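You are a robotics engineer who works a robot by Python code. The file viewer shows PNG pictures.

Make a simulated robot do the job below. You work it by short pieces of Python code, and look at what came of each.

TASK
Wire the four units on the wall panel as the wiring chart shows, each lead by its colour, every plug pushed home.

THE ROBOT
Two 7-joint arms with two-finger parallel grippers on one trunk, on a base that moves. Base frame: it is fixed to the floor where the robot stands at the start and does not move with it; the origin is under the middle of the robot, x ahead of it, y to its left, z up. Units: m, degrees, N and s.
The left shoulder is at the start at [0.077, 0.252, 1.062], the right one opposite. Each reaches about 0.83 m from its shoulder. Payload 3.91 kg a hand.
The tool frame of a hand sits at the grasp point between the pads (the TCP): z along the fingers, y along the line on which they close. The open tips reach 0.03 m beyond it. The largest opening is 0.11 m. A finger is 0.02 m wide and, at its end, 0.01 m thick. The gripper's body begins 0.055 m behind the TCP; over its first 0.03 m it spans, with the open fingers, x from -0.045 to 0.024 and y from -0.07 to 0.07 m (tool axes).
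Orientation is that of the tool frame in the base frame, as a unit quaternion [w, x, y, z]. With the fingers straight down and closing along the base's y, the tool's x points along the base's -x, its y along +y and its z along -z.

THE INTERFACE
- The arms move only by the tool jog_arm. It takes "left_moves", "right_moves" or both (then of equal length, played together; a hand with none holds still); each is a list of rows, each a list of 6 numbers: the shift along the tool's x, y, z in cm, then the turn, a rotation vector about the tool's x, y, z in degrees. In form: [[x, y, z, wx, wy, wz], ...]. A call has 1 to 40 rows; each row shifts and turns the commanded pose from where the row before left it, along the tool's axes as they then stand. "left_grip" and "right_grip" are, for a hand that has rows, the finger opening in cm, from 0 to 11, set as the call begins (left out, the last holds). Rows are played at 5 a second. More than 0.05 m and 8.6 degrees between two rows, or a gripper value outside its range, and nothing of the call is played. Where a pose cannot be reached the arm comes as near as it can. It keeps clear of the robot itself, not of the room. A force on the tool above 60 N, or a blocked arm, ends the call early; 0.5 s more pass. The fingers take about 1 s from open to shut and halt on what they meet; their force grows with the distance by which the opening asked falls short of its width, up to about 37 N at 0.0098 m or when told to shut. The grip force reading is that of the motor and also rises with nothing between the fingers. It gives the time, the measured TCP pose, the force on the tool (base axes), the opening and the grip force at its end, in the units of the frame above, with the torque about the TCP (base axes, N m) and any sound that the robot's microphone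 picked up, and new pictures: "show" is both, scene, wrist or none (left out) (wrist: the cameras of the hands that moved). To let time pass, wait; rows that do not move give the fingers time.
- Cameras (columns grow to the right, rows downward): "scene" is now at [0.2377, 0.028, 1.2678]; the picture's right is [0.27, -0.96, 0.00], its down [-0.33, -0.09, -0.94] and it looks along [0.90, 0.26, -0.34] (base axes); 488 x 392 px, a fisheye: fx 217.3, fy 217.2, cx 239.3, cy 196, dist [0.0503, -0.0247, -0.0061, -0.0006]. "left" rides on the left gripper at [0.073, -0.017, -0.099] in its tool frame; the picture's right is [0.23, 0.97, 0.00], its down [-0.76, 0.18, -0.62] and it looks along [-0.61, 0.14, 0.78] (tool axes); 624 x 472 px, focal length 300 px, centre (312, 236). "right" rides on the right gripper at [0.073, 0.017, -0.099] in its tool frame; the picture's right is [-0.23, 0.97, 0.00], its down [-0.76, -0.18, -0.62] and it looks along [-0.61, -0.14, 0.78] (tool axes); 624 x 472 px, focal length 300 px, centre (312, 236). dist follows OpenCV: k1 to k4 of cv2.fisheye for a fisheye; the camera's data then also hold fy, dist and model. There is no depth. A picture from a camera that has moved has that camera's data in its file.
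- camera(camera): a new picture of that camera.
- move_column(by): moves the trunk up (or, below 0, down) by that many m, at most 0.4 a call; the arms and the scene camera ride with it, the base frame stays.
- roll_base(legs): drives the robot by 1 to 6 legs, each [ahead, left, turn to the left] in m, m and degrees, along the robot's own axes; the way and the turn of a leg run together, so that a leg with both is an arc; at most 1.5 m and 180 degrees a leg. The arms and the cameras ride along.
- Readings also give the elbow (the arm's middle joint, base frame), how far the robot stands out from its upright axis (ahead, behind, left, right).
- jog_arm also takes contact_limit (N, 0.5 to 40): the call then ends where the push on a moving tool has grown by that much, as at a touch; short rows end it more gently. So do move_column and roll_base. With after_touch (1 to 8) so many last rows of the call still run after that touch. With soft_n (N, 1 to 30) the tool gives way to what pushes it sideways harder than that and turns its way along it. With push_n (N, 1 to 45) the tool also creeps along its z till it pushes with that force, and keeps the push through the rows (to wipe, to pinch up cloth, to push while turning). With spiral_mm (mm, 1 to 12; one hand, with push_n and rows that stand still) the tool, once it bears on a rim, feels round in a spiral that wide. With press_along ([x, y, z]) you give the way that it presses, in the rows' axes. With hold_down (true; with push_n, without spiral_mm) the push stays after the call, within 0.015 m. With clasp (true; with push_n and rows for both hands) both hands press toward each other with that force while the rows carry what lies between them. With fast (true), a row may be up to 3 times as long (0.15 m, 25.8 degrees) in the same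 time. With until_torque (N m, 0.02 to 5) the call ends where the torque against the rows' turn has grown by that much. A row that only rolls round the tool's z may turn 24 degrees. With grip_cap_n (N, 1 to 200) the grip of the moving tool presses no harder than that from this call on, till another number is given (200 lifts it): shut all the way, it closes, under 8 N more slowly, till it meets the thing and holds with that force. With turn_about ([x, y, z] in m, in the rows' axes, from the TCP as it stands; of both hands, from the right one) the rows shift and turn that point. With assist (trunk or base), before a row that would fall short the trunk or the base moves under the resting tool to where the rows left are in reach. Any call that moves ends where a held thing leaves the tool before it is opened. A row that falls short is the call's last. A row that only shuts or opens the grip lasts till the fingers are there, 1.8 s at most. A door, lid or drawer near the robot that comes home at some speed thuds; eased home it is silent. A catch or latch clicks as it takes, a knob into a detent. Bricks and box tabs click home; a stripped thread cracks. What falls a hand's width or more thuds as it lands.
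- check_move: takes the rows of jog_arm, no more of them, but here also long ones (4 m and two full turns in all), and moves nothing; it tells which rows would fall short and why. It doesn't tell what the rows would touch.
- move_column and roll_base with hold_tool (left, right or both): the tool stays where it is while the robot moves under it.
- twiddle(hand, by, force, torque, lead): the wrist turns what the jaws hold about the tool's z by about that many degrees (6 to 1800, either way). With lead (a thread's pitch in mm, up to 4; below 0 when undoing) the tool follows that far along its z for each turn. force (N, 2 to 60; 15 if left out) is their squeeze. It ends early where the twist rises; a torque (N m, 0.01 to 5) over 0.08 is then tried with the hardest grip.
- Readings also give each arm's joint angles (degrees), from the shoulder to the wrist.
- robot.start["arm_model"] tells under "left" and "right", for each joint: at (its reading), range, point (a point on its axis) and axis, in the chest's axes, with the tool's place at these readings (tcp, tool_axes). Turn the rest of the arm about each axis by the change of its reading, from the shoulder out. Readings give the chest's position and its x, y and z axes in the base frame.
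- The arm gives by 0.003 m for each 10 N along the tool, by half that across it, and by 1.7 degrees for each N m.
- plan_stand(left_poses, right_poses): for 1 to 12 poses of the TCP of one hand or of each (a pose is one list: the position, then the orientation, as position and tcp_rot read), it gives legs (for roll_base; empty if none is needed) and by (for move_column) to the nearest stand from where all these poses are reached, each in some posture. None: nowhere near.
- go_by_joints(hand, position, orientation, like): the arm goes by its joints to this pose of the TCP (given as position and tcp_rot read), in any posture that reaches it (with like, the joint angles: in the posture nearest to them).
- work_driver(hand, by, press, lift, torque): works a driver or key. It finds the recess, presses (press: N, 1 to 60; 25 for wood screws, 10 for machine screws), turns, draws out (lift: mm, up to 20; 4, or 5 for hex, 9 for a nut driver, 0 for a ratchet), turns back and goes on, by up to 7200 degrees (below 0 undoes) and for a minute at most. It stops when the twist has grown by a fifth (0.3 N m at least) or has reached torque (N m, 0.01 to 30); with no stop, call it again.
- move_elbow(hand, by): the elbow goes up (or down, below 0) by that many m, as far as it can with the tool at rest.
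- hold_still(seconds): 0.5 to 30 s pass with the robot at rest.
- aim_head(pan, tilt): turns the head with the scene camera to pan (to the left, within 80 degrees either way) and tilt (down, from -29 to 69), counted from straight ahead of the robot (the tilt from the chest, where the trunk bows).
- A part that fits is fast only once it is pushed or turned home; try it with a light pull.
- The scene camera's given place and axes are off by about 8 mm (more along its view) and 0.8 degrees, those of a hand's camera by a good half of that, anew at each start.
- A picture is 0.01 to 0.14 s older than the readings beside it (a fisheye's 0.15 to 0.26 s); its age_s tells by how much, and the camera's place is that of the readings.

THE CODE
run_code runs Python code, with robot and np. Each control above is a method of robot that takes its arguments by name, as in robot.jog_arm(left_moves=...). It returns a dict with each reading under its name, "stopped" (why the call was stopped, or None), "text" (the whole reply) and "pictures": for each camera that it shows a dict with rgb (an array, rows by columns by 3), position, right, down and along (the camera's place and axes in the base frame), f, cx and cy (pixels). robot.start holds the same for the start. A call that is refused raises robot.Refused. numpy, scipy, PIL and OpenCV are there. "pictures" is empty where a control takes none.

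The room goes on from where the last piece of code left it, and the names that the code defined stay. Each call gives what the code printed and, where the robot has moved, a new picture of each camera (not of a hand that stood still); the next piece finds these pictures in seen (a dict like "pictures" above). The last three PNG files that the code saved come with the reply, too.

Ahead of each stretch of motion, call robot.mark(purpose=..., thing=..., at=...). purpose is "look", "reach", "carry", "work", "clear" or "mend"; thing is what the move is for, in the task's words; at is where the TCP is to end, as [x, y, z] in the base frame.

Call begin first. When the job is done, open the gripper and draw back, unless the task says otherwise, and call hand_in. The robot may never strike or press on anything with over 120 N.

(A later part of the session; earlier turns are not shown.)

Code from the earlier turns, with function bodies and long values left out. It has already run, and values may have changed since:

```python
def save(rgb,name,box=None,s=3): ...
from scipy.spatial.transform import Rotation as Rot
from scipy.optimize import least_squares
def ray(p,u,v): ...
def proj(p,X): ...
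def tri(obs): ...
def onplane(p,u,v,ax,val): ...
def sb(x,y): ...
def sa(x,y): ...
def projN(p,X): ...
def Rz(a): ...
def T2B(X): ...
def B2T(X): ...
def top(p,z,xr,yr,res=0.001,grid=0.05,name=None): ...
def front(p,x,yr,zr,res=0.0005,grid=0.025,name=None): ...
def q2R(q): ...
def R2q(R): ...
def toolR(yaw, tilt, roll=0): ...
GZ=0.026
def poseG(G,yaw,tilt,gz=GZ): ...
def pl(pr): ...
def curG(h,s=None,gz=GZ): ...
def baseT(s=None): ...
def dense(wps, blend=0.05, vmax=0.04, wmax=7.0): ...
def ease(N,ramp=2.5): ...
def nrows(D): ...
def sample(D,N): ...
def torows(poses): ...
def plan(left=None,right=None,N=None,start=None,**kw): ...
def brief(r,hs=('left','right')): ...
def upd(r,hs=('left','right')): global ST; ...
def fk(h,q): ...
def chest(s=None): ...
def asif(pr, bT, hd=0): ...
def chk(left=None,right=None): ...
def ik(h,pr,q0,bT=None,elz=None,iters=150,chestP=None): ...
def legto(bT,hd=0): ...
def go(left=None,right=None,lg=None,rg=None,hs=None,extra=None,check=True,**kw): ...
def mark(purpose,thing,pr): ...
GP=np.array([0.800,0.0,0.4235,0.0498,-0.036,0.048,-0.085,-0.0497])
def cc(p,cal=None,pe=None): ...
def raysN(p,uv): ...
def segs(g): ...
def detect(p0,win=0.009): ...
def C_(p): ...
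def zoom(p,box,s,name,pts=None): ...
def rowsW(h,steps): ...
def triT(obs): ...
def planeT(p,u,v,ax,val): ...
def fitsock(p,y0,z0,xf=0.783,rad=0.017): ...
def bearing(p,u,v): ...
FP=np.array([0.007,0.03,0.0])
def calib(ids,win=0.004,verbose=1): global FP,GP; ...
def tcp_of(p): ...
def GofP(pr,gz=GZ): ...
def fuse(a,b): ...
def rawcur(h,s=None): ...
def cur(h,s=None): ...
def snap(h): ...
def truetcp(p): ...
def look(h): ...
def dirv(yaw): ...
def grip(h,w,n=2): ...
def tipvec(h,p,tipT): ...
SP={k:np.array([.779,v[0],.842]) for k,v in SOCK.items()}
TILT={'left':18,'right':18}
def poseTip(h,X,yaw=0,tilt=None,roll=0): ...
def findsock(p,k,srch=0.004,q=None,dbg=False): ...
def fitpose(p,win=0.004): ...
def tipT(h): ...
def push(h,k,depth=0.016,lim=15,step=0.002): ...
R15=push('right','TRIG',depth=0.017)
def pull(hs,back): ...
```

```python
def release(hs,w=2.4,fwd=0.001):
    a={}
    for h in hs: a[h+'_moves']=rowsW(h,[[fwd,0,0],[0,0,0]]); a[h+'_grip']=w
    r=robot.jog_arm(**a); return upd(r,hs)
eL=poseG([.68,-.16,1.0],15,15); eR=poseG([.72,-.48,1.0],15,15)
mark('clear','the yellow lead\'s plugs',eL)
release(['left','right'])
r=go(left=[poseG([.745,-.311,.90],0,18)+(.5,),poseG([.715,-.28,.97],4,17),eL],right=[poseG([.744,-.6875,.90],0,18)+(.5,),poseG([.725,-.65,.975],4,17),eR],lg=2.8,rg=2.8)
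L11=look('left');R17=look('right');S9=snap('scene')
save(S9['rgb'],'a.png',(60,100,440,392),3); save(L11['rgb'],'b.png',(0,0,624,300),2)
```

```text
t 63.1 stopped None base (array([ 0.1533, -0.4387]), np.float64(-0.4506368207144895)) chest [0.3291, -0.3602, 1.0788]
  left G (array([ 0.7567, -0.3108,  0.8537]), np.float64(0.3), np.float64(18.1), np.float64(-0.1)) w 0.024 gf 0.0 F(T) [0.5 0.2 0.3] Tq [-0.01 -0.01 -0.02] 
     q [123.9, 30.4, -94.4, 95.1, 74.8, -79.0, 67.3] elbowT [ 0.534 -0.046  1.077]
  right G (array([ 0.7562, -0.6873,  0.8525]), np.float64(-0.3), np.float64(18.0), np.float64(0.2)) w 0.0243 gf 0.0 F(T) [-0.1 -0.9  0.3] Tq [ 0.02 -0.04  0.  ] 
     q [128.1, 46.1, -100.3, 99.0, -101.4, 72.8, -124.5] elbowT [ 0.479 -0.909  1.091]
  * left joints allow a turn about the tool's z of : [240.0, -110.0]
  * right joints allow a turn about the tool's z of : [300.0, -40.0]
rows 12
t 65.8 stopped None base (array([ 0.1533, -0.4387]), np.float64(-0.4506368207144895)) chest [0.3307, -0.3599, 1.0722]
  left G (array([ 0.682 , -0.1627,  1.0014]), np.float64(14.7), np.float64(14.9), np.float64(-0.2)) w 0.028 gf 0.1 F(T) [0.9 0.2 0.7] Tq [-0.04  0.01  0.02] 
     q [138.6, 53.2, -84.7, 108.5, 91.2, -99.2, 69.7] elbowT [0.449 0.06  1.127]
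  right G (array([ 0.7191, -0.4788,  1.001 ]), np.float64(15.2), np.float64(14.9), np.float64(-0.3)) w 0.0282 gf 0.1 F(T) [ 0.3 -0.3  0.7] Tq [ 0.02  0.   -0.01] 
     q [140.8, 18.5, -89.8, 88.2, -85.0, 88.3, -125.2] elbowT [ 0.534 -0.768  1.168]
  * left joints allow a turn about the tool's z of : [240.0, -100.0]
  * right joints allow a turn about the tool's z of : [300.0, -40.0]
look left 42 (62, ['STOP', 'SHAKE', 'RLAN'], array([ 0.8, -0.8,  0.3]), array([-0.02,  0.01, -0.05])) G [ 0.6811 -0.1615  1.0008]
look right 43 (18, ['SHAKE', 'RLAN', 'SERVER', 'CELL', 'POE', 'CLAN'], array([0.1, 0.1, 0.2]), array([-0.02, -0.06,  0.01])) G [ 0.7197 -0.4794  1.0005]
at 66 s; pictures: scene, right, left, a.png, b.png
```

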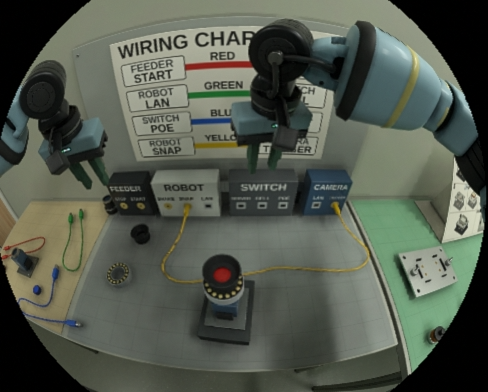

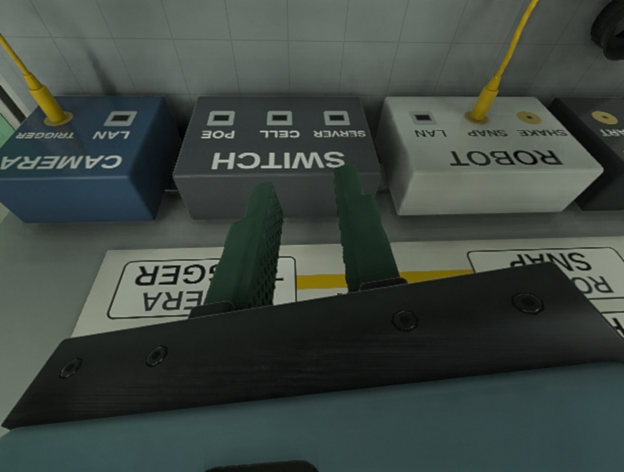

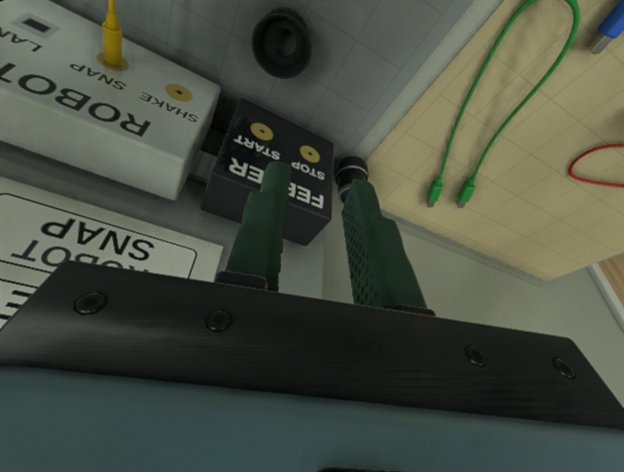

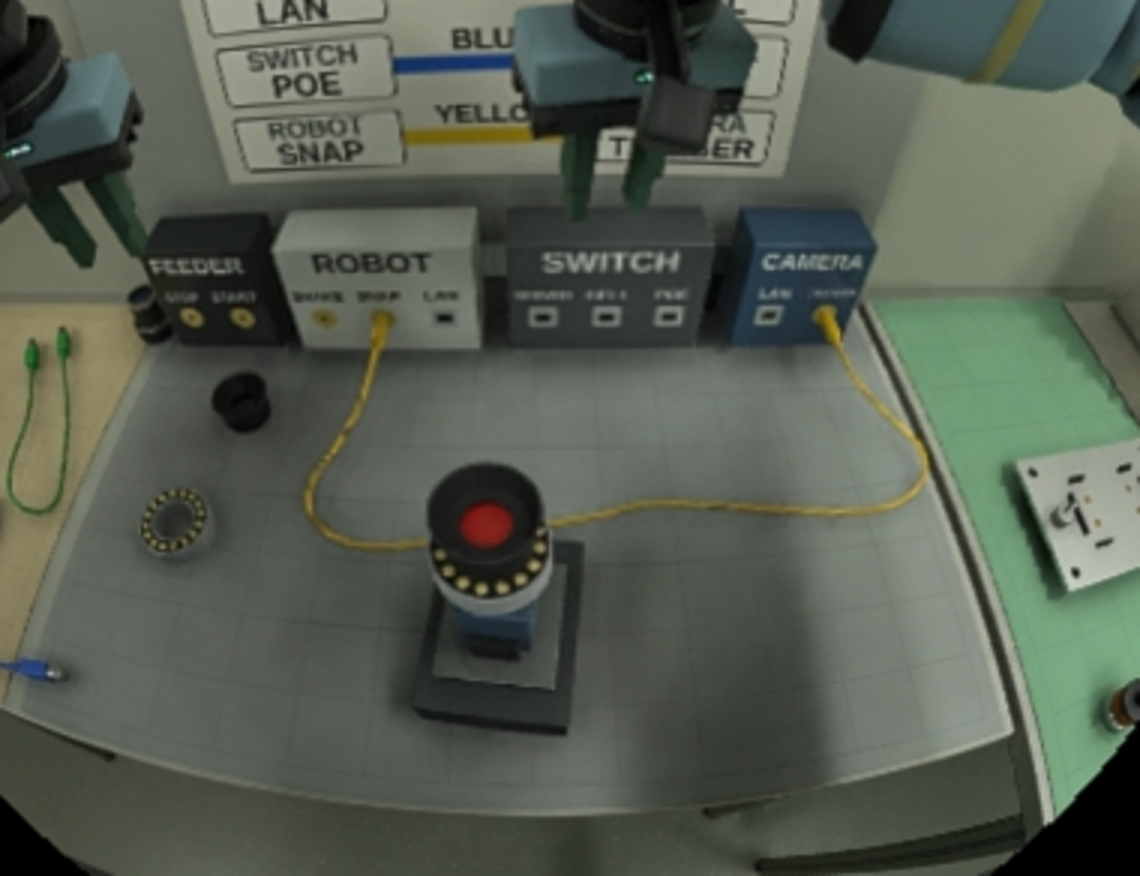

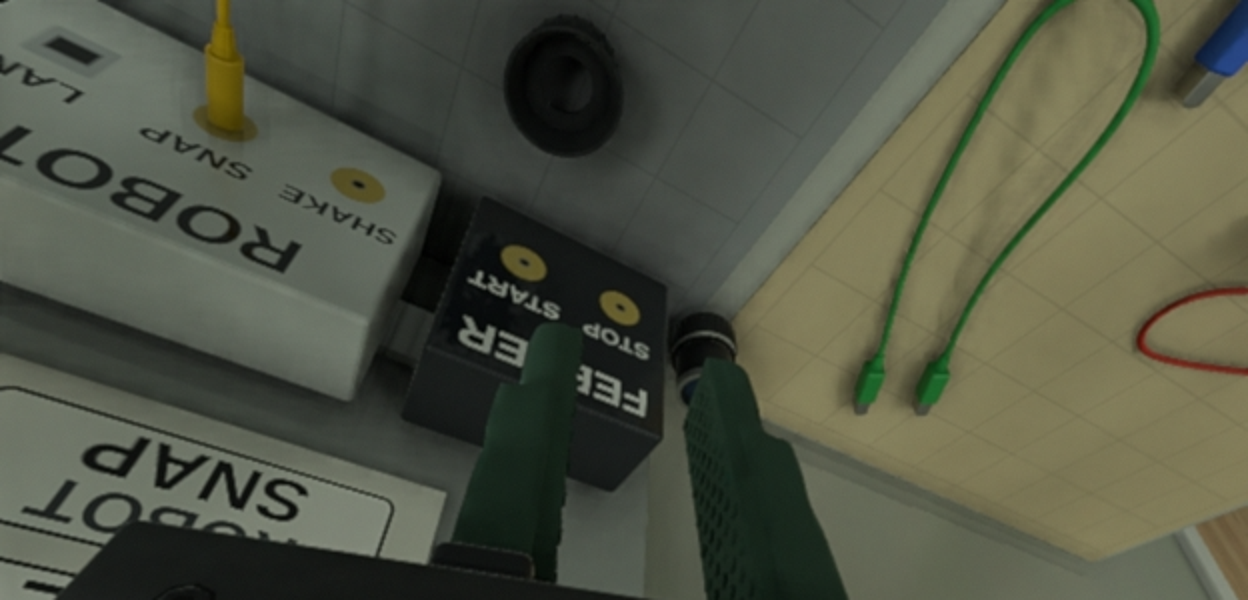

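```python
mark('reach','the green lead',poseG([.72,-.04,1.0],15,15))
r=robot.roll_base(legs=[legto((0.16,0.0))]); upd(r)
R18=look('right')
hov=poseG([.762,.045,.872],25,15)
mark('reach','the green lead\'s right plug',hov)
r=go(right=[poseG([.75,.03,.92],23,15),hov+(.7,)])
R19=look('right'); L12=look('left')
top(C_(R19),GP[0]+.016,(0.71,0.82),(0.01,0.13),res=0.0001,grid=0.01,name='a.png')
zoom(R19,(250,60,450,200),6,'b.png')
```

```text
t 70.0 stopped None base (array([0.1549, 0.0014]), np.float64(0.6493631792855119)) chest [0.2075, 0.065, 1.0728]
  left G (array([0.6799, 0.2864, 1.0005]), np.float64(15.5), np.float64(14.7), np.float64(-0.1)) w 0.028 gf 0.1 F(T) [ 0.7 -0.1  0. ] Tq [-0.03  0.02  0.03] 
     q [138.6, 53.1, -84.7, 108.5, 91.2, -99.2, 69.8] elbowT [0.442 0.504 1.127]
  right G (array([ 0.7239, -0.0305,  1.0009]), np.float64(16.0), np.float64(15.0), np.float64(-0.4)) w 0.0282 gf 0.1 F(T) [-1.   0.3  0. ] Tq [-0.   -0.01 -0.03] 
     q [140.8, 18.6, -89.8, 88.3, -85.0, 88.2, -125.2] elbowT [ 0.546 -0.323  1.169]
look right 45 (33, ['STOP', 'START', 'SHAKE'], array([-0.1, -0.2, -0.3]), array([0.  , 0.05, 0.  ])) G [ 0.7237 -0.0306  1.0004]
rows 7
t 71.8 stopped None base (array([0.1549, 0.0012]), np.float64(0.6493631792855119)) chest [0.2083, 0.063, 1.074]
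  right G (array([0.7625, 0.0442, 0.8705]), np.float64(24.9), np.float64(15.0), np.float64(0.3)) w 0.0282 gf 0.0 F(T) [-0.3 -0.2 -0.5] Tq [ 0.02  0.   -0.02] 
     q [127.7, 6.2, -95.0, 73.9, -93.9, 76.3, -135.4] elbowT [ 0.569 -0.252  1.09 ]
  * right joints allow a turn about the tool's z of : [310.0, -30.0]
look right 46 (24, [], array([0.5, 0.2, 0.2]), array([-0.01,  0.01, -0.02])) G [0.763  0.0445 0.8707]
look left 47 (37, [], array([-0.1,  0.3, -0.7]), array([-0.02,  0.01,  0.01])) G [0.6799 0.2858 1.0016]
at 72 s; pictures: scene, right, left, a.png, b.png
```

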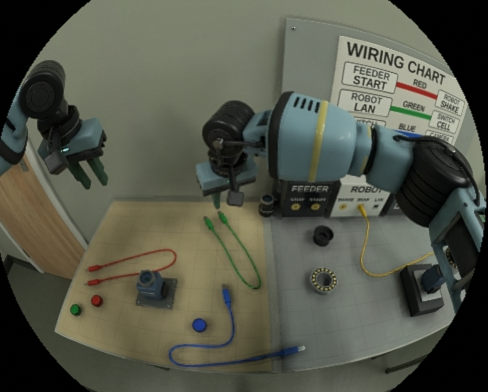

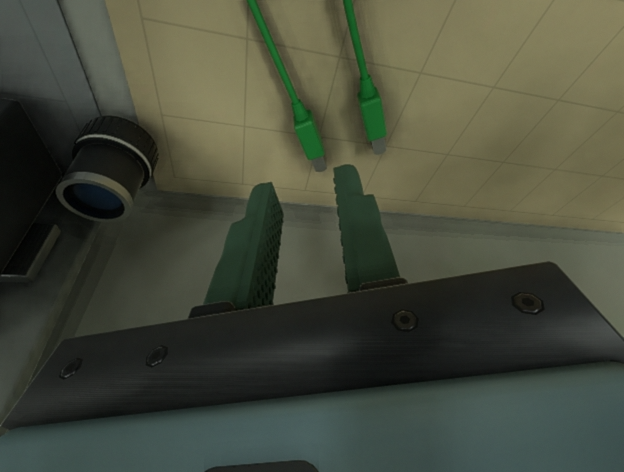

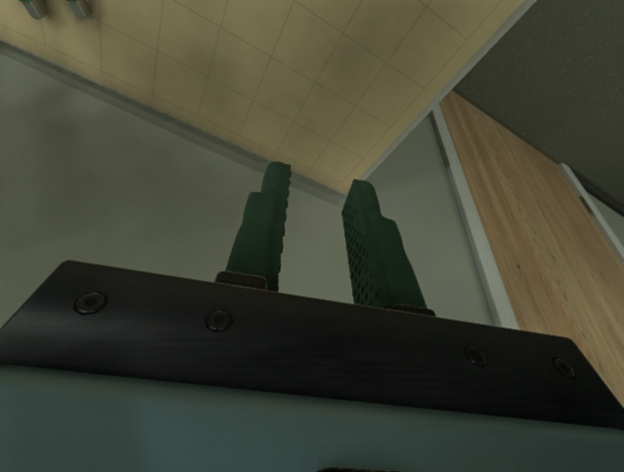

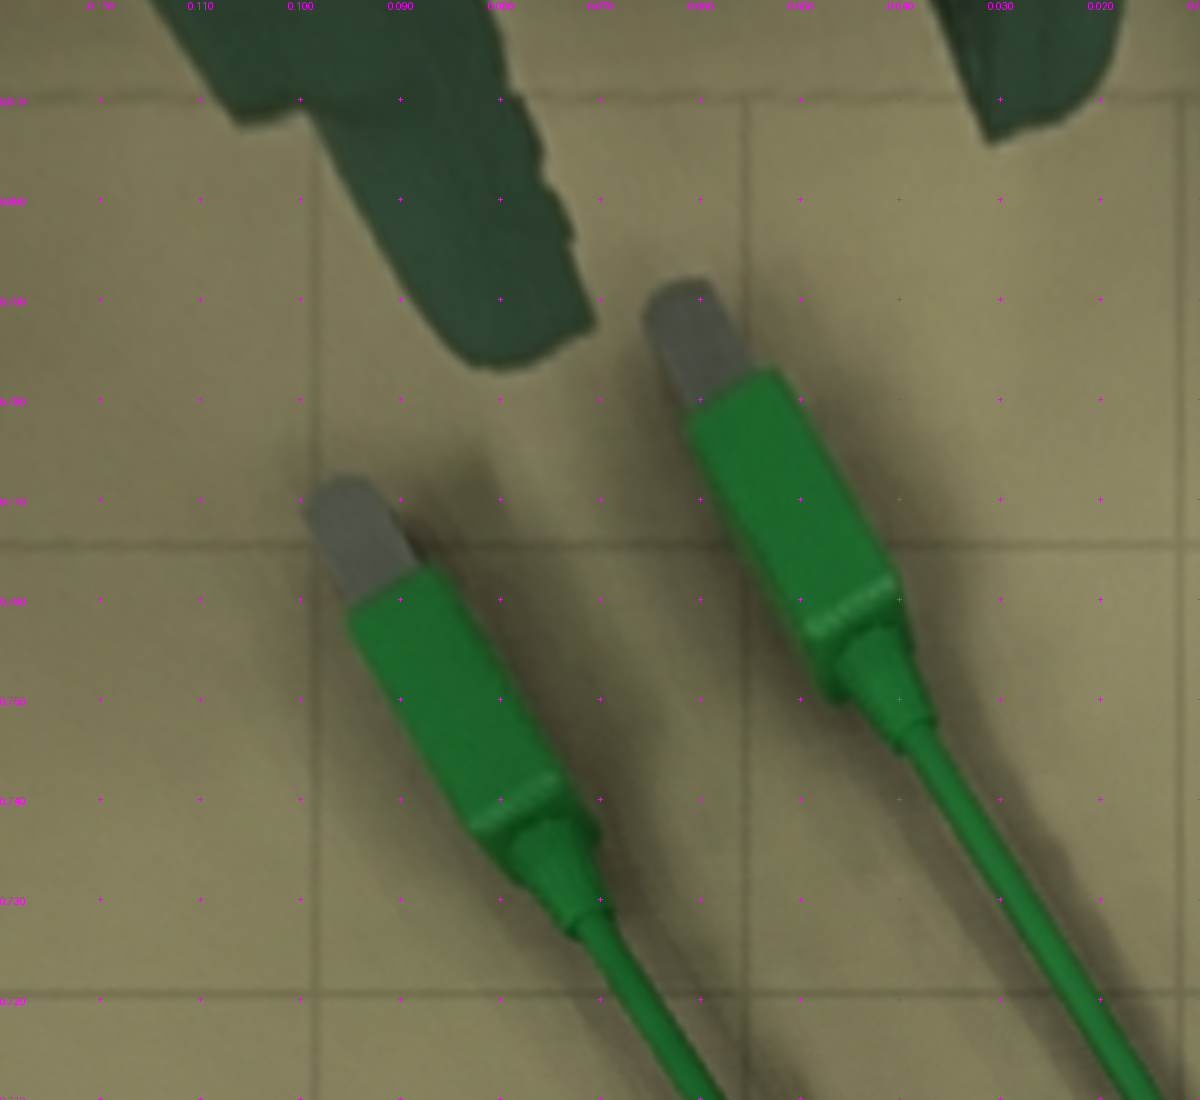

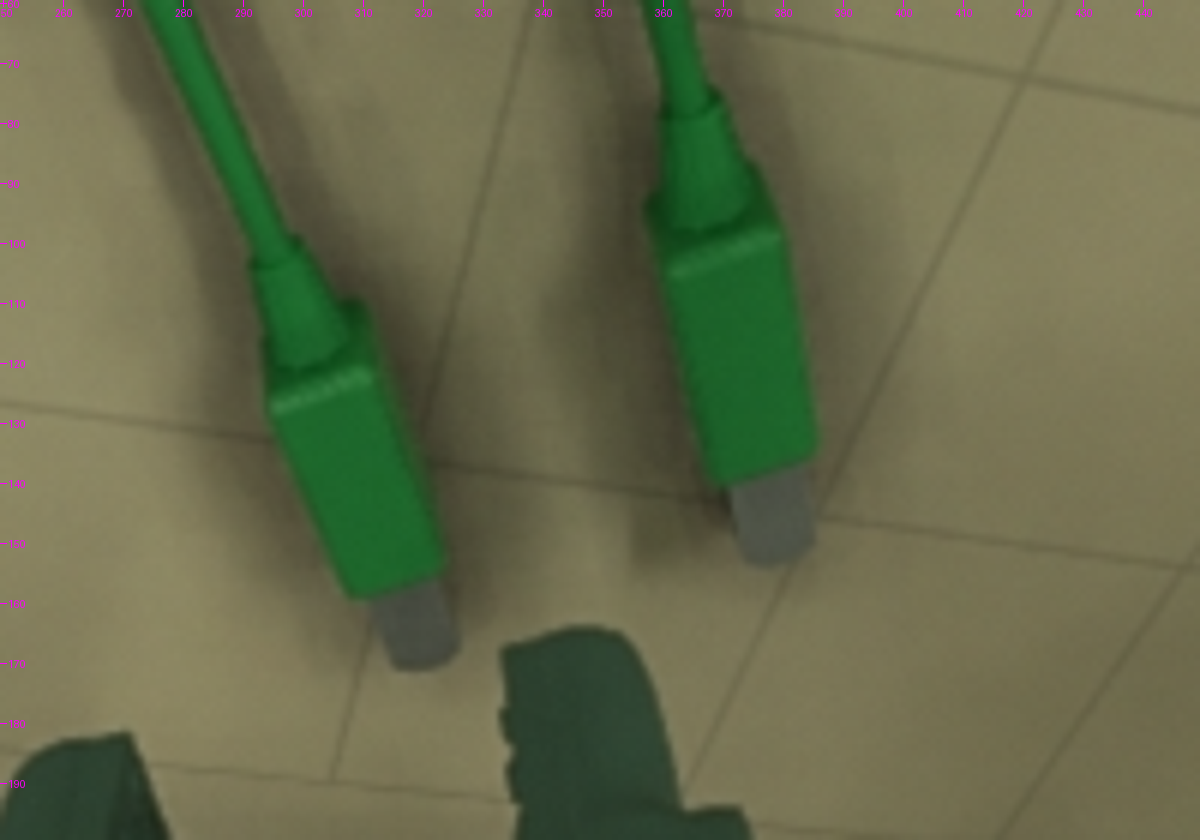

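```python
def latv(yaw): return np.array([-np.sin(np.radians(yaw)),np.cos(np.radians(yaw)),0])
def tip_pose(c,yaw,d,s,z,w=0.028,tilt=15):
    # d=+1: plug falls to its left, -1: to its right; (s,z) of the pushing pad's lower edge from the pivot edge, mm
    low=FP[0]*np.sin(np.radians(tilt))+(FP[1]-GZ)*np.cos(np.radians(tilt))
    G=np.array([c[0],c[1],GP[0]+z/1000+low])+dirv(yaw)*0.006+latv(yaw)*d*(0.0058+s/1000+(w+.001)/2)
    return poseG(G,yaw,tilt)
ARC=[(-12,8),(-9.5,11.3),(-6.5,14),(-3.3,15.6),(0,16.3),(3.5,16.3),(7,15.6)]
def up(pr,dz): return (pr[0]+[0,0,dz],pr[1])
c2=(.770,.0508); y2=28
st=tip_pose(c2,y2,-1,-15.5,7.5)
mark('reach','the green lead\'s right plug',st)
r=go(right=[up(st,.025)+(.6,),st+(.35,)],blend=0.012)
R20=look('right'); print('err',B2T(cur('right')[0]-st[0]))
mark('work','tip the green lead\'s right plug onto its flat side',tip_pose(c2,y2,-1,*ARC[-1]))
r=go(right=[tip_pose(c2,y2,-1,*a)+(.1,) for a in ARC],blend=0.002)
R21=look('right')
zoom(R20,(220,100,440,280),5,'a.png'); zoom(R21,(220,100,440,280),5,'b.png')
```

```text
rows 6
t 73.4 stopped None base (array([0.1549, 0.0012]), np.float64(0.6493631792855119)) chest [0.2082, 0.0631, 1.074]
  right G (array([0.7776, 0.05  , 0.8159]), np.float64(28.1), np.float64(14.8), np.float64(-0.3)) w 0.0282 gf 0.1 F(T) [-0.4  0.2  0.4] Tq [-0.01 -0.02  0.02] 
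     q [122.4, 4.0, -97.2, 68.3, -96.5, 71.8, -141.4] elbowT [ 0.569 -0.239  1.06 ]
  * right joints allow a turn about the tool's z of : [340.0, -30.0]
look right 48 (15, [], array([-0.8, -0.3, -0.4]), array([-0.02,  0.04,  0.05])) G [0.7769 0.0489 0.8162]
err [-0.0006 -0.0004  0.0004]
rows 9
t 75.6 stopped None base (array([0.1549, 0.0012]), np.float64(0.6493631792855119)) chest [0.2082, 0.0631, 1.074]
  right G (array([0.7875, 0.0291, 0.8243]), np.float64(28.0), np.float64(14.9), np.float64(-0.1)) w 0.0282 gf 0.1 F(T) [-0.1  0.1  1.3] Tq [0.02 0.   0.03] 
     q [123.0, 6.3, -96.6, 68.3, -95.7, 72.2, -143.9] elbowT [ 0.571 -0.253  1.061]
  * right joints allow a turn about the tool's z of : [320.0, -20.0]
look right 49 (15, [], array([-0. ,  0.4, -0.2]), array([-0.04,  0.04, -0.  ])) G [0.7877 0.0293 0.8242]
at 76 s; pictures: scene, right, a.png, b.png
```

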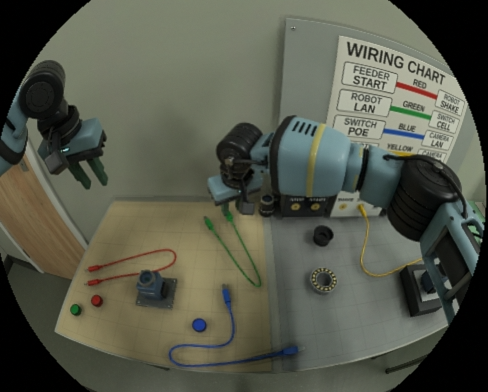

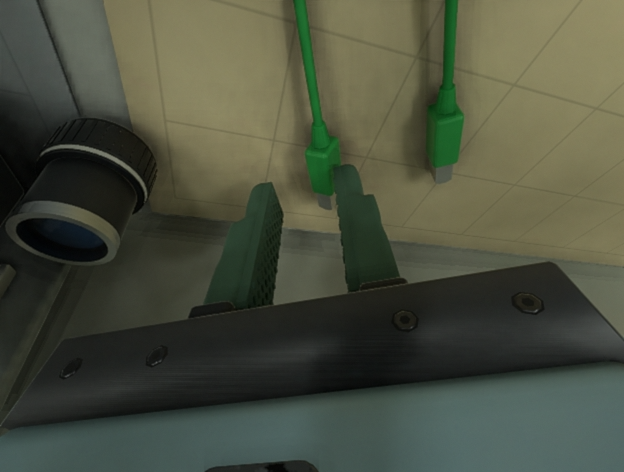

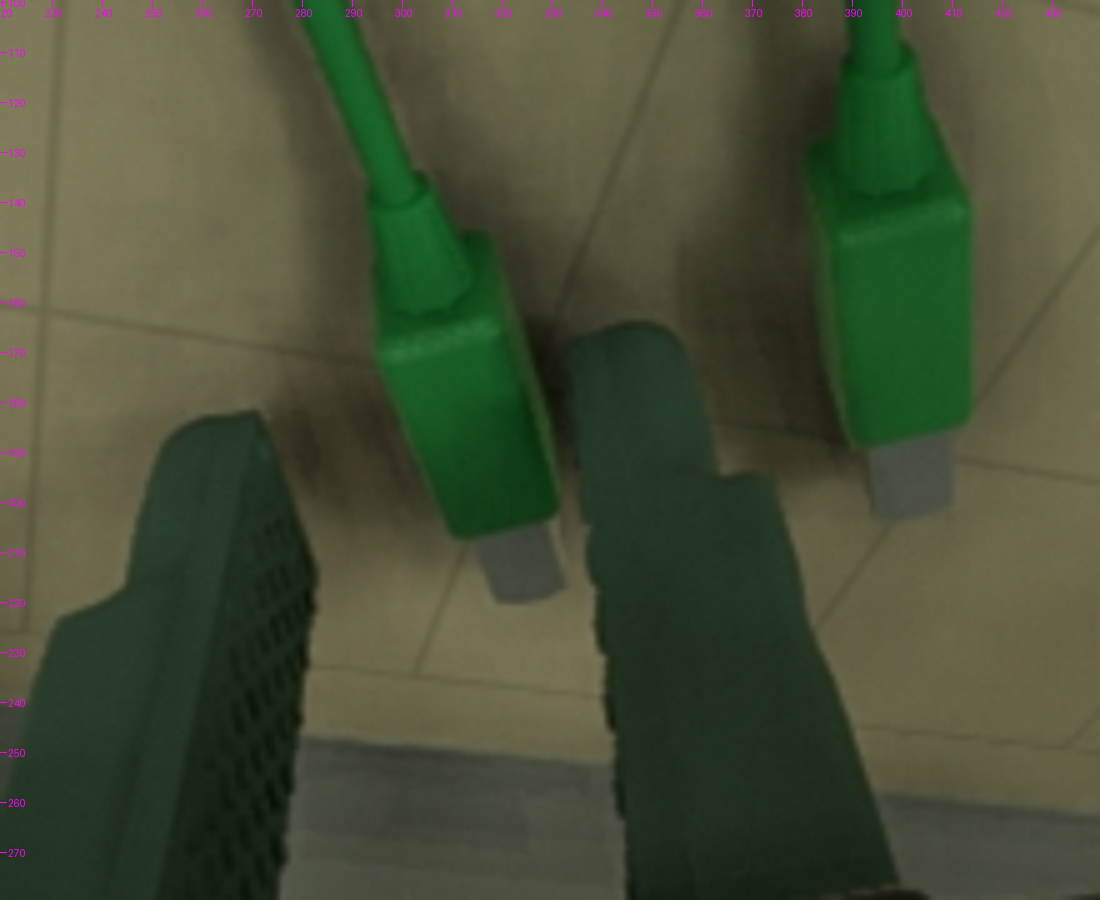

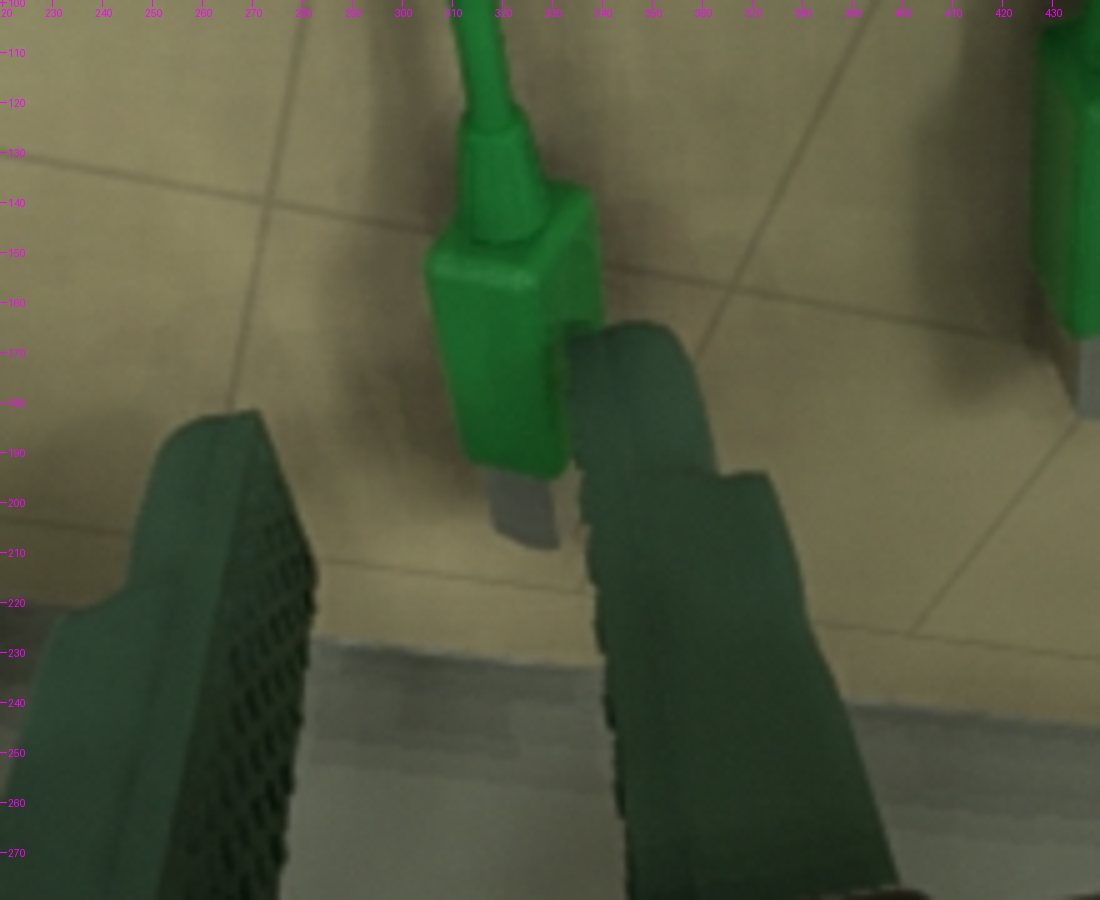

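```python
BL,BW,BH=0.0265,0.0112,0.0152
def plugR(yaw,roll,pitch=0): return Rz(np.radians(yaw))@Rot.from_euler('y',pitch,degrees=True).as_matrix()@Rot.from_euler('x',roll,degrees=True).as_matrix()
def boxlines(c,yaw,roll,pitch=0):
    R=plugR(yaw,roll,pitch); out=[]
    for x0,x1,w,h in((-BL/2,BL/2,BW,BH),(BL/2,BL/2+NL,.008,.0117)):
        cs=[(-w/2,-h/2),(w/2,-h/2),(w/2,h/2),(-w/2,h/2)]
        for x in(x0,x1): out.append([c+R@[x,a,b] for a,b in cs+cs[:1]])
        for a,b in cs: out.append([c+R@[x0,a,b],c+R@[x1,a,b]])
    return out
NL=0.0135
def fitbox(p,obs,x0):
    def f(x):
        R=plugR(x[2],x[3]); zc=GP[0]+abs(R[2,1])*BW/2+abs(R[2,2])*BH/2; c=np.array([x[0]/1e3,x[1]/1e3,zc])
        return np.concatenate([proj(C_(p),T2B(c+R@(np.array(s)*[BL/2,BW/2,BH/2])))-uv for s,uv in obs])
    s=least_squares(f,x0); x=s.x; R=plugR(x[2],x[3]); c=np.array([x[0]/1e3,x[1]/1e3,GP[0]+abs(R[2,1])*BW/2+abs(R[2,2])*BH/2])
    print(c,x[2:].round(1),s.fun.round(1)); return c,x[2],x[3]
b0=fitbox(R20,[((-1,-1,1),(294.5,170)),((-1,1,1),(320,163.5)),((-1,1,-1),(317.5,145)),((1,-1,1),(309.5,208)),((1,1,1),(332,202.5))],[770,51,28,0])
b1=fitbox(R21,[((-1,-1,1),(304,151.5)),((-1,1,1),(326.5,156.5)),((-1,1,-1),(338,137)),((1,-1,1),(312.5,192)),((1,1,1),(332,196))],[775,40,28,30])
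zoom(R20,(270,120,370,240),8,'a.png',boxlines(*b0)); zoom(R21,(270,110,370,230),8,'b.png',boxlines(*b1))
S10=snap('scene'); zoom(S10,(150,190,310,380),5,'c.png')
```

```text
[0.7708 0.0513 0.8104] [29.1 -0. ] [ 0.   0.  -0.1  0.5 -0.2 -3.   0.4  1.3 -0.1  2.1]
[0.7787 0.0371 0.8121] [23.4 28.5] [-0.7  0.4 -0.2 -0.4  1.4 -2.2 -0.5  1.3  0.   2. ]
at 76 s; pictures: a.png, b.png, c.png
```

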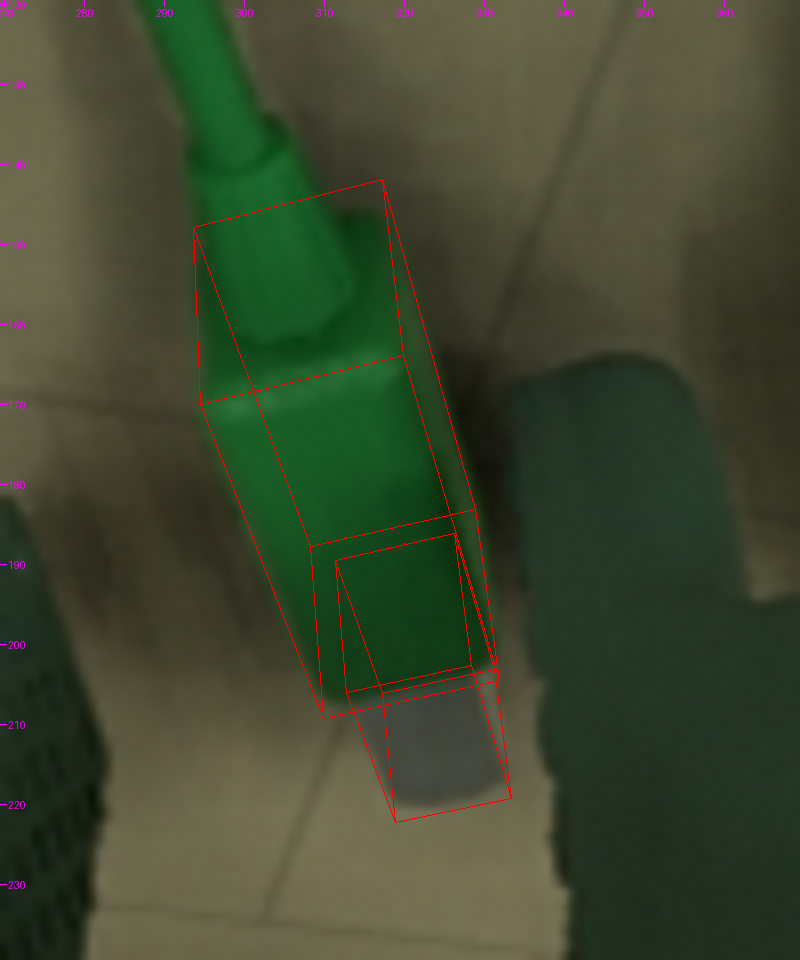

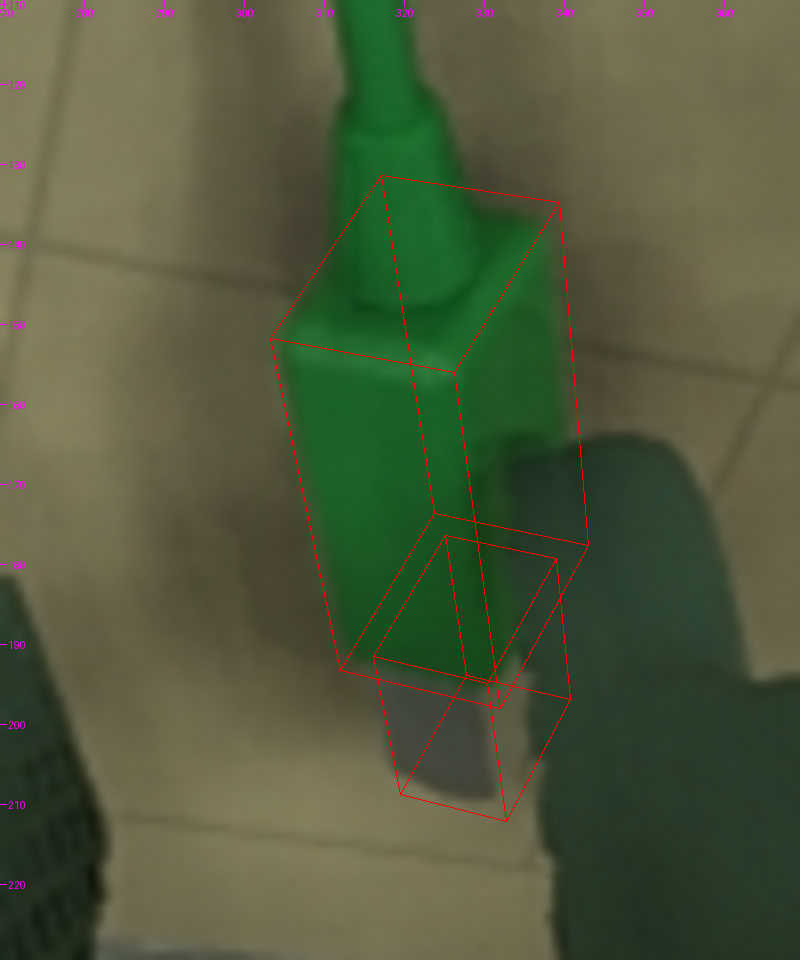

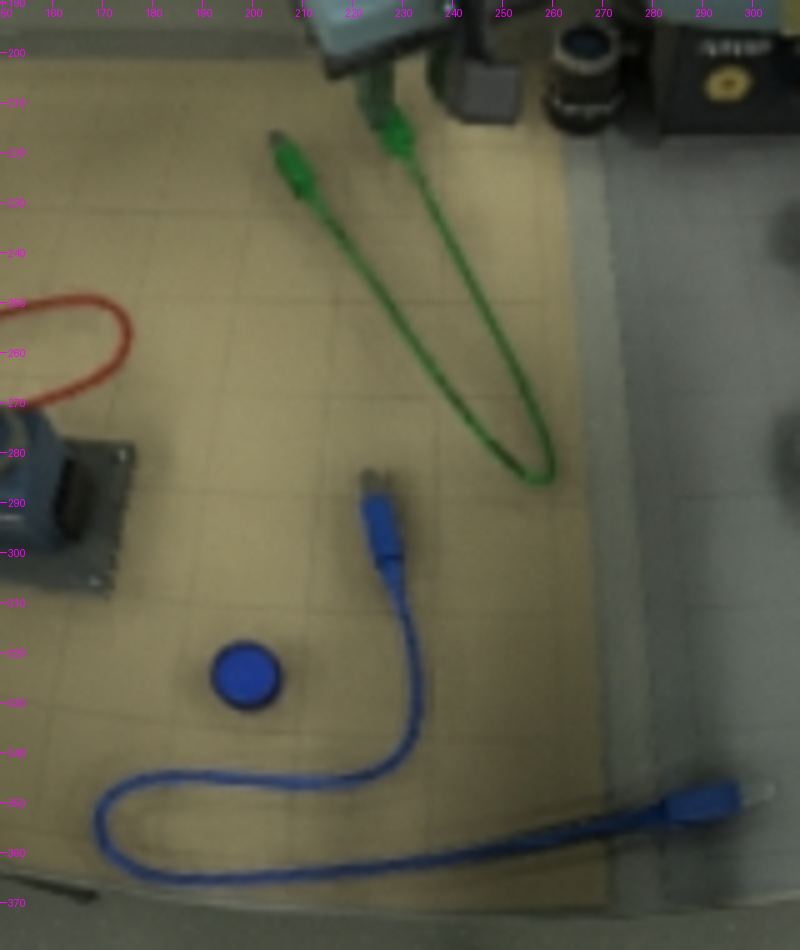

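```python
c2=(.777,.041); y2=24.5
st=tip_pose(c2,y2,1,-18.5,7.5)
mark('mend','the green lead\'s right plug',st)
r=go(right=[up(st,.008)+(.2,),st+(.2,)],blend=0.004)
R22=look('right'); print('err',B2T(cur('right')[0]-st[0]))
zoom(R22,(240,110,440,260),6,'a.png',boxlines(np.array([*c2,GP[0]+BH/2]),y2,0))
```

```text
rows 6
t 77.1 stopped None base (array([0.1549, 0.0012]), np.float64(0.6493631792855119)) chest [0.2082, 0.0631, 1.074]
  right G (array([0.7815, 0.0449, 0.8166]), np.float64(24.6), np.float64(15.4), np.float64(0.1)) w 0.0282 gf 0.0 F(T) [ 0.5  0.2 -0.2] Tq [-0.01 -0.02 -0.02] 
     q [122.5, 4.2, -97.3, 68.3, -97.4, 71.7, -137.7] elbowT [ 0.571 -0.243  1.06 ]
  * right joints allow a turn about the tool's z of : [310.0, -30.0]
look right 51 (15, [], array([ 0.3, -0.2,  0.2]), array([-0.04,  0.04,  0.06])) G [0.7814 0.045  0.8166]
err [-0.0005 -0.0002  0.0007]
at 77 s; pictures: scene, right, a.png
```

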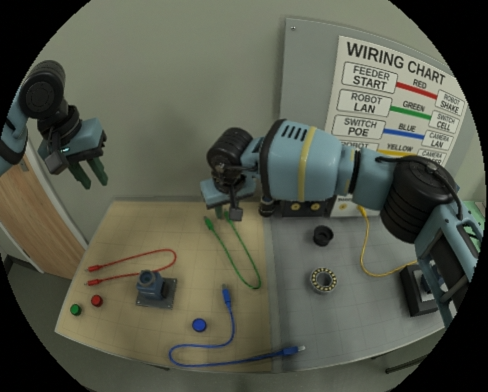

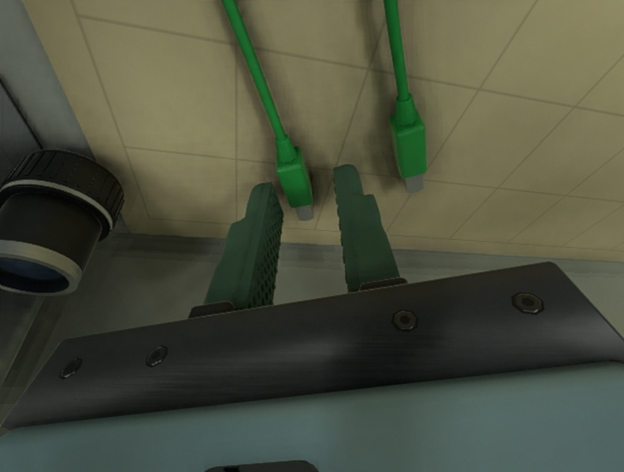

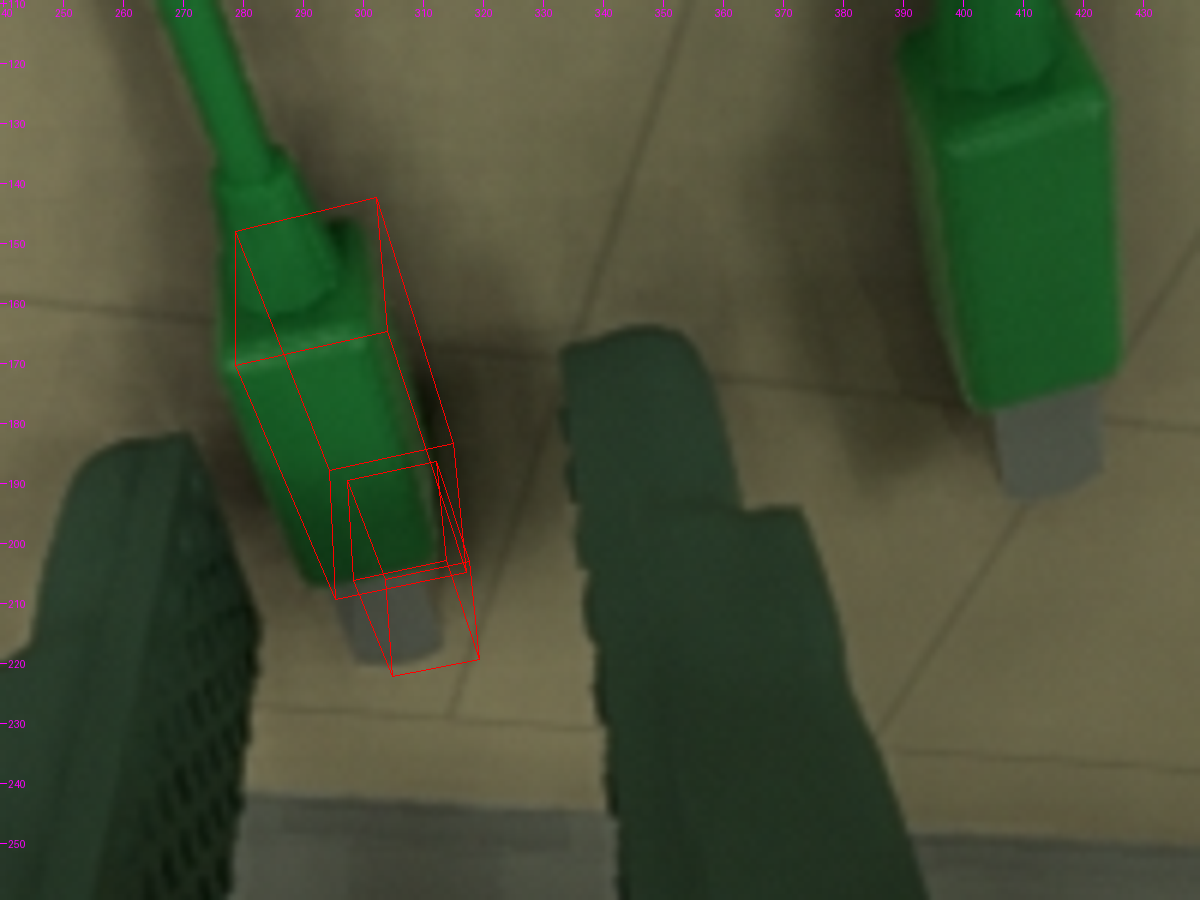

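```python
c2=(.7778,.0393); y2=23.7
mark('work','tip the green lead\'s right plug onto its flat side',tip_pose(c2,y2,1,*ARC[-1],w=.023))
r=go(right=[tip_pose(c2,y2,1,*a,w=.023)+(.1,) for a in ARC],blend=0.002,rg=2.3)
R23=look('right'); zoom(R23,(240,100,440,250),6,'a.png')
S11=snap('scene'); zoom(S11,(150,190,310,380),5,'b.png')
```

```text
rows 10
t 79.6 stopped None base (array([0.1549, 0.0012]), np.float64(0.6493631792855119)) chest [0.2082, 0.0632, 1.074]
  right G (array([0.7741, 0.0642, 0.8238]), np.float64(23.5), np.float64(14.9), np.float64(0.3)) w 0.0229 gf 0.0 F(T) [ 0.1  0.2 -0.6] Tq [-0.02 -0.04 -0.01] 
     q [123.0, 1.2, -96.8, 66.4, -96.8, 73.0, -135.8] elbowT [ 0.569 -0.224  1.063]
  * right joints allow a turn about the tool's z of : [310.0, -30.0]
look right 52 (17, [], array([ 0.5,  0.1, -0. ]), array([-0.  ,  0.04,  0.01])) G [0.7742 0.0643 0.8238]
at 80 s; pictures: scene, right, a.png, b.png
```

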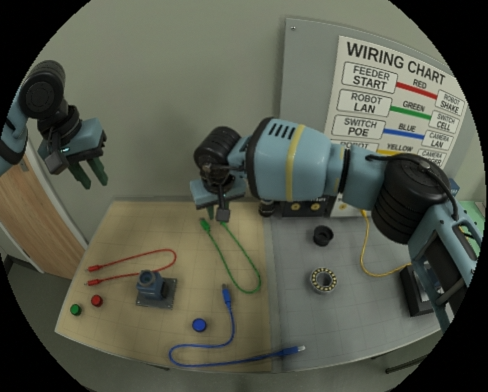

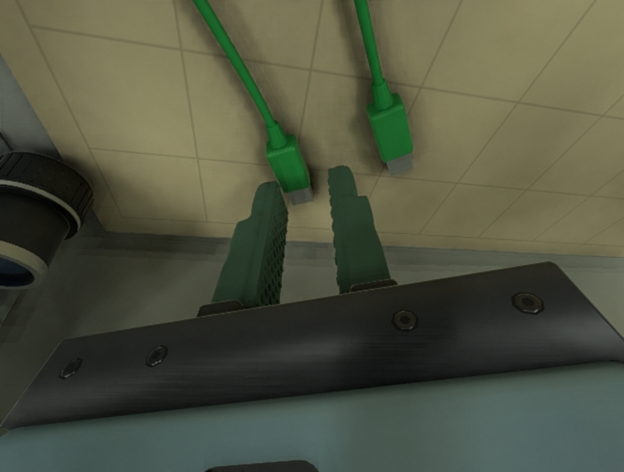

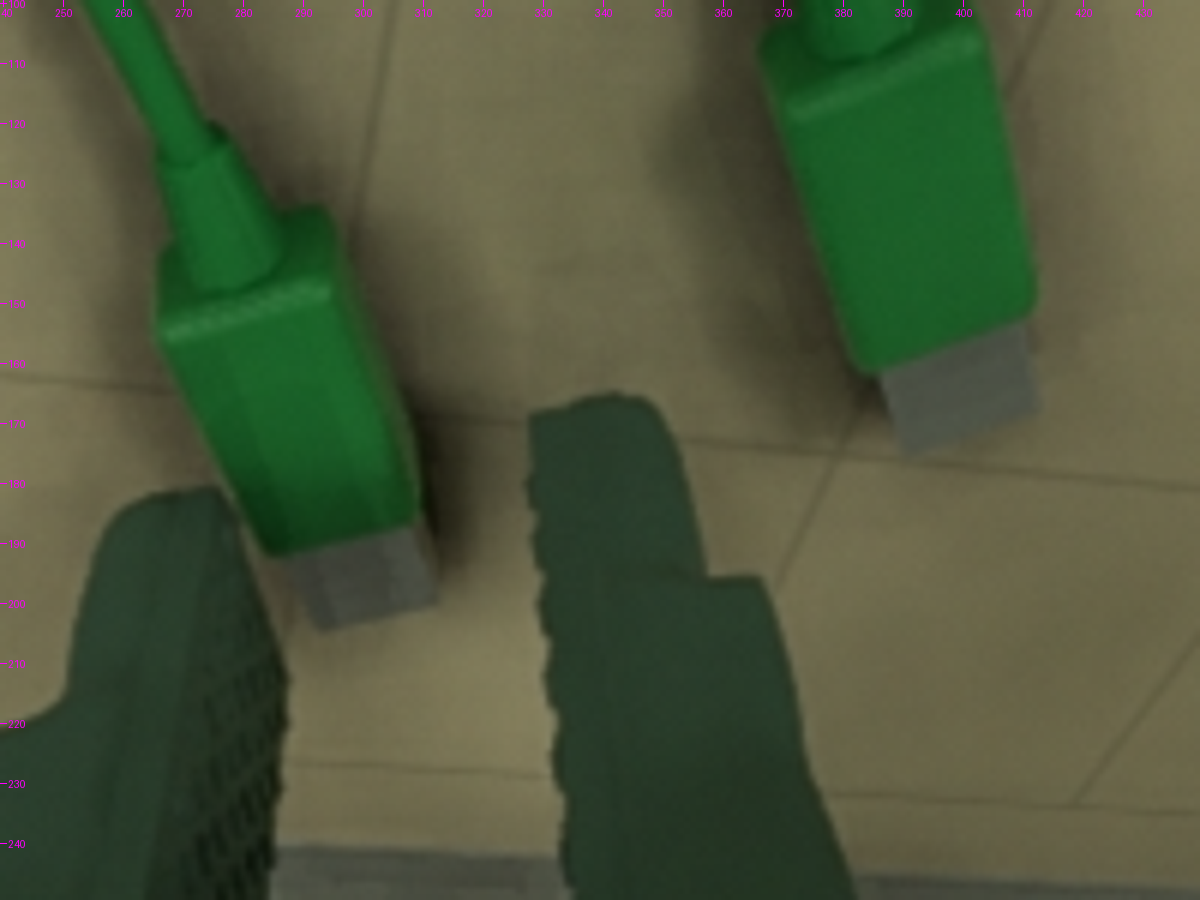

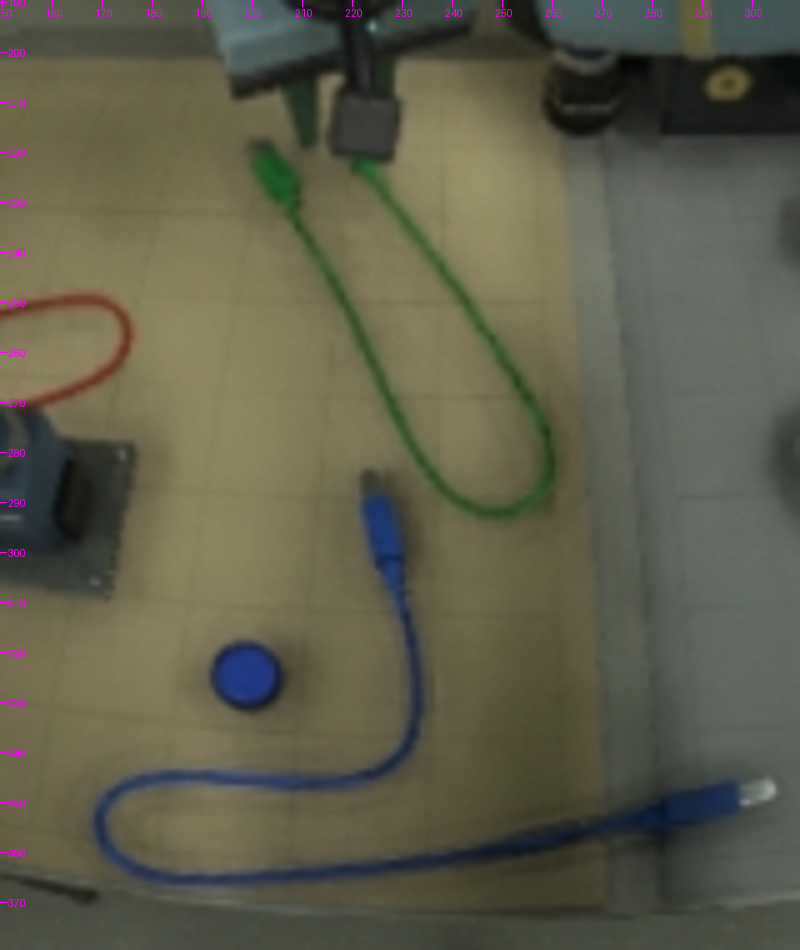

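```python
def flatplug(p,rl,rr,fl,fr,tl,tr):
    zt=GP[0]+0.0112; zn=GP[0]+0.0056+0.0035
    P4=[planeT(p,*x,2,zt) for x in(rl,rr,fl,fr)]; T2=[planeT(p,*x,2,zn) for x in(tl,tr)]
    rear=(P4[0]+P4[1])/2; fr_=(P4[2]+P4[3])/2; tip=(T2[0]+T2[1])/2; yaw=np.degrees(np.arctan2(*(tip-rear)[[1,0]]))
    c=(rear+fr_)/2; c[2]=tip[2]=GP[0]+.0056
    print('c',c,'tip',tip,'yaw',yaw.round(1),'len',np.linalg.norm(fr_-rear).round(4),'w',np.linalg.norm(P4[0]-P4[1]).round(4),'nose w',np.linalg.norm(T2[0]-T2[1]).round(4),'c-tip',np.linalg.norm(tip-c).round(4))
    return c,tip,yaw
c2,t2,y2=flatplug(R23,(264.7,155),(295,147.5),(284,192.7),(309.5,186.5),(293.3,204.7),(312.5,200))
c1,t1,y1=flatplug(R23,(371,119),(403.5,105.5),(383,162.5),(413,151.5),(390,175.5),(413,167.5))
G=c2-0.0012*dirv(y2); G[2]=GP[0]+.0063; TILT['right']=15
g=poseG(G,y2,15)
mark('reach','the green lead\'s right plug',g)
r=go(right=[up(g,.014)+(.2,),g+(.2,)],blend=0.004,rg=2.6)
R24=look('right'); print('err',B2T(cur('right')[0]-g[0]))
zoom(R24,(240,130,400,270),6,'a.png')
```

```text
c [0.7699 0.0557 0.8084] tip [0.7926 0.0662 0.8084] yaw 25.1 len 0.0252 w 0.0143 nose w 0.0111 c-tip 0.025
c [0.7443 0.0988 0.8084] tip [0.7648 0.1126 0.8084] yaw 33.7 len 0.0252 w 0.0135 nose w 0.0117 c-tip 0.0247
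rows 6
t 81.2 stopped None base (array([0.1549, 0.0012]), np.float64(0.6493631792855119)) chest [0.2082, 0.0631, 1.074]
  right G (array([0.7684, 0.0551, 0.81  ]), np.float64(24.8), np.float64(14.8), np.float64(-0.1)) w 0.0258 gf 0.0 F(T) [ 0.1  0.3 -0.3] Tq [-0.01 -0.01  0.  ] 
     q [121.9, 3.3, -97.7, 69.6, -98.0, 71.9, -135.7] elbowT [ 0.571 -0.235  1.055]
  * right joints allow a turn about the tool's z of : [310.0, -30.0]
look right 54 (16, [], array([-0.2, -0.4,  0.1]), array([0.01, 0.01, 0.04])) G [0.7681 0.055  0.8085]
err [-0.0006 -0.0001 -0.0005]
at 81 s; pictures: scene, right, a.png
```

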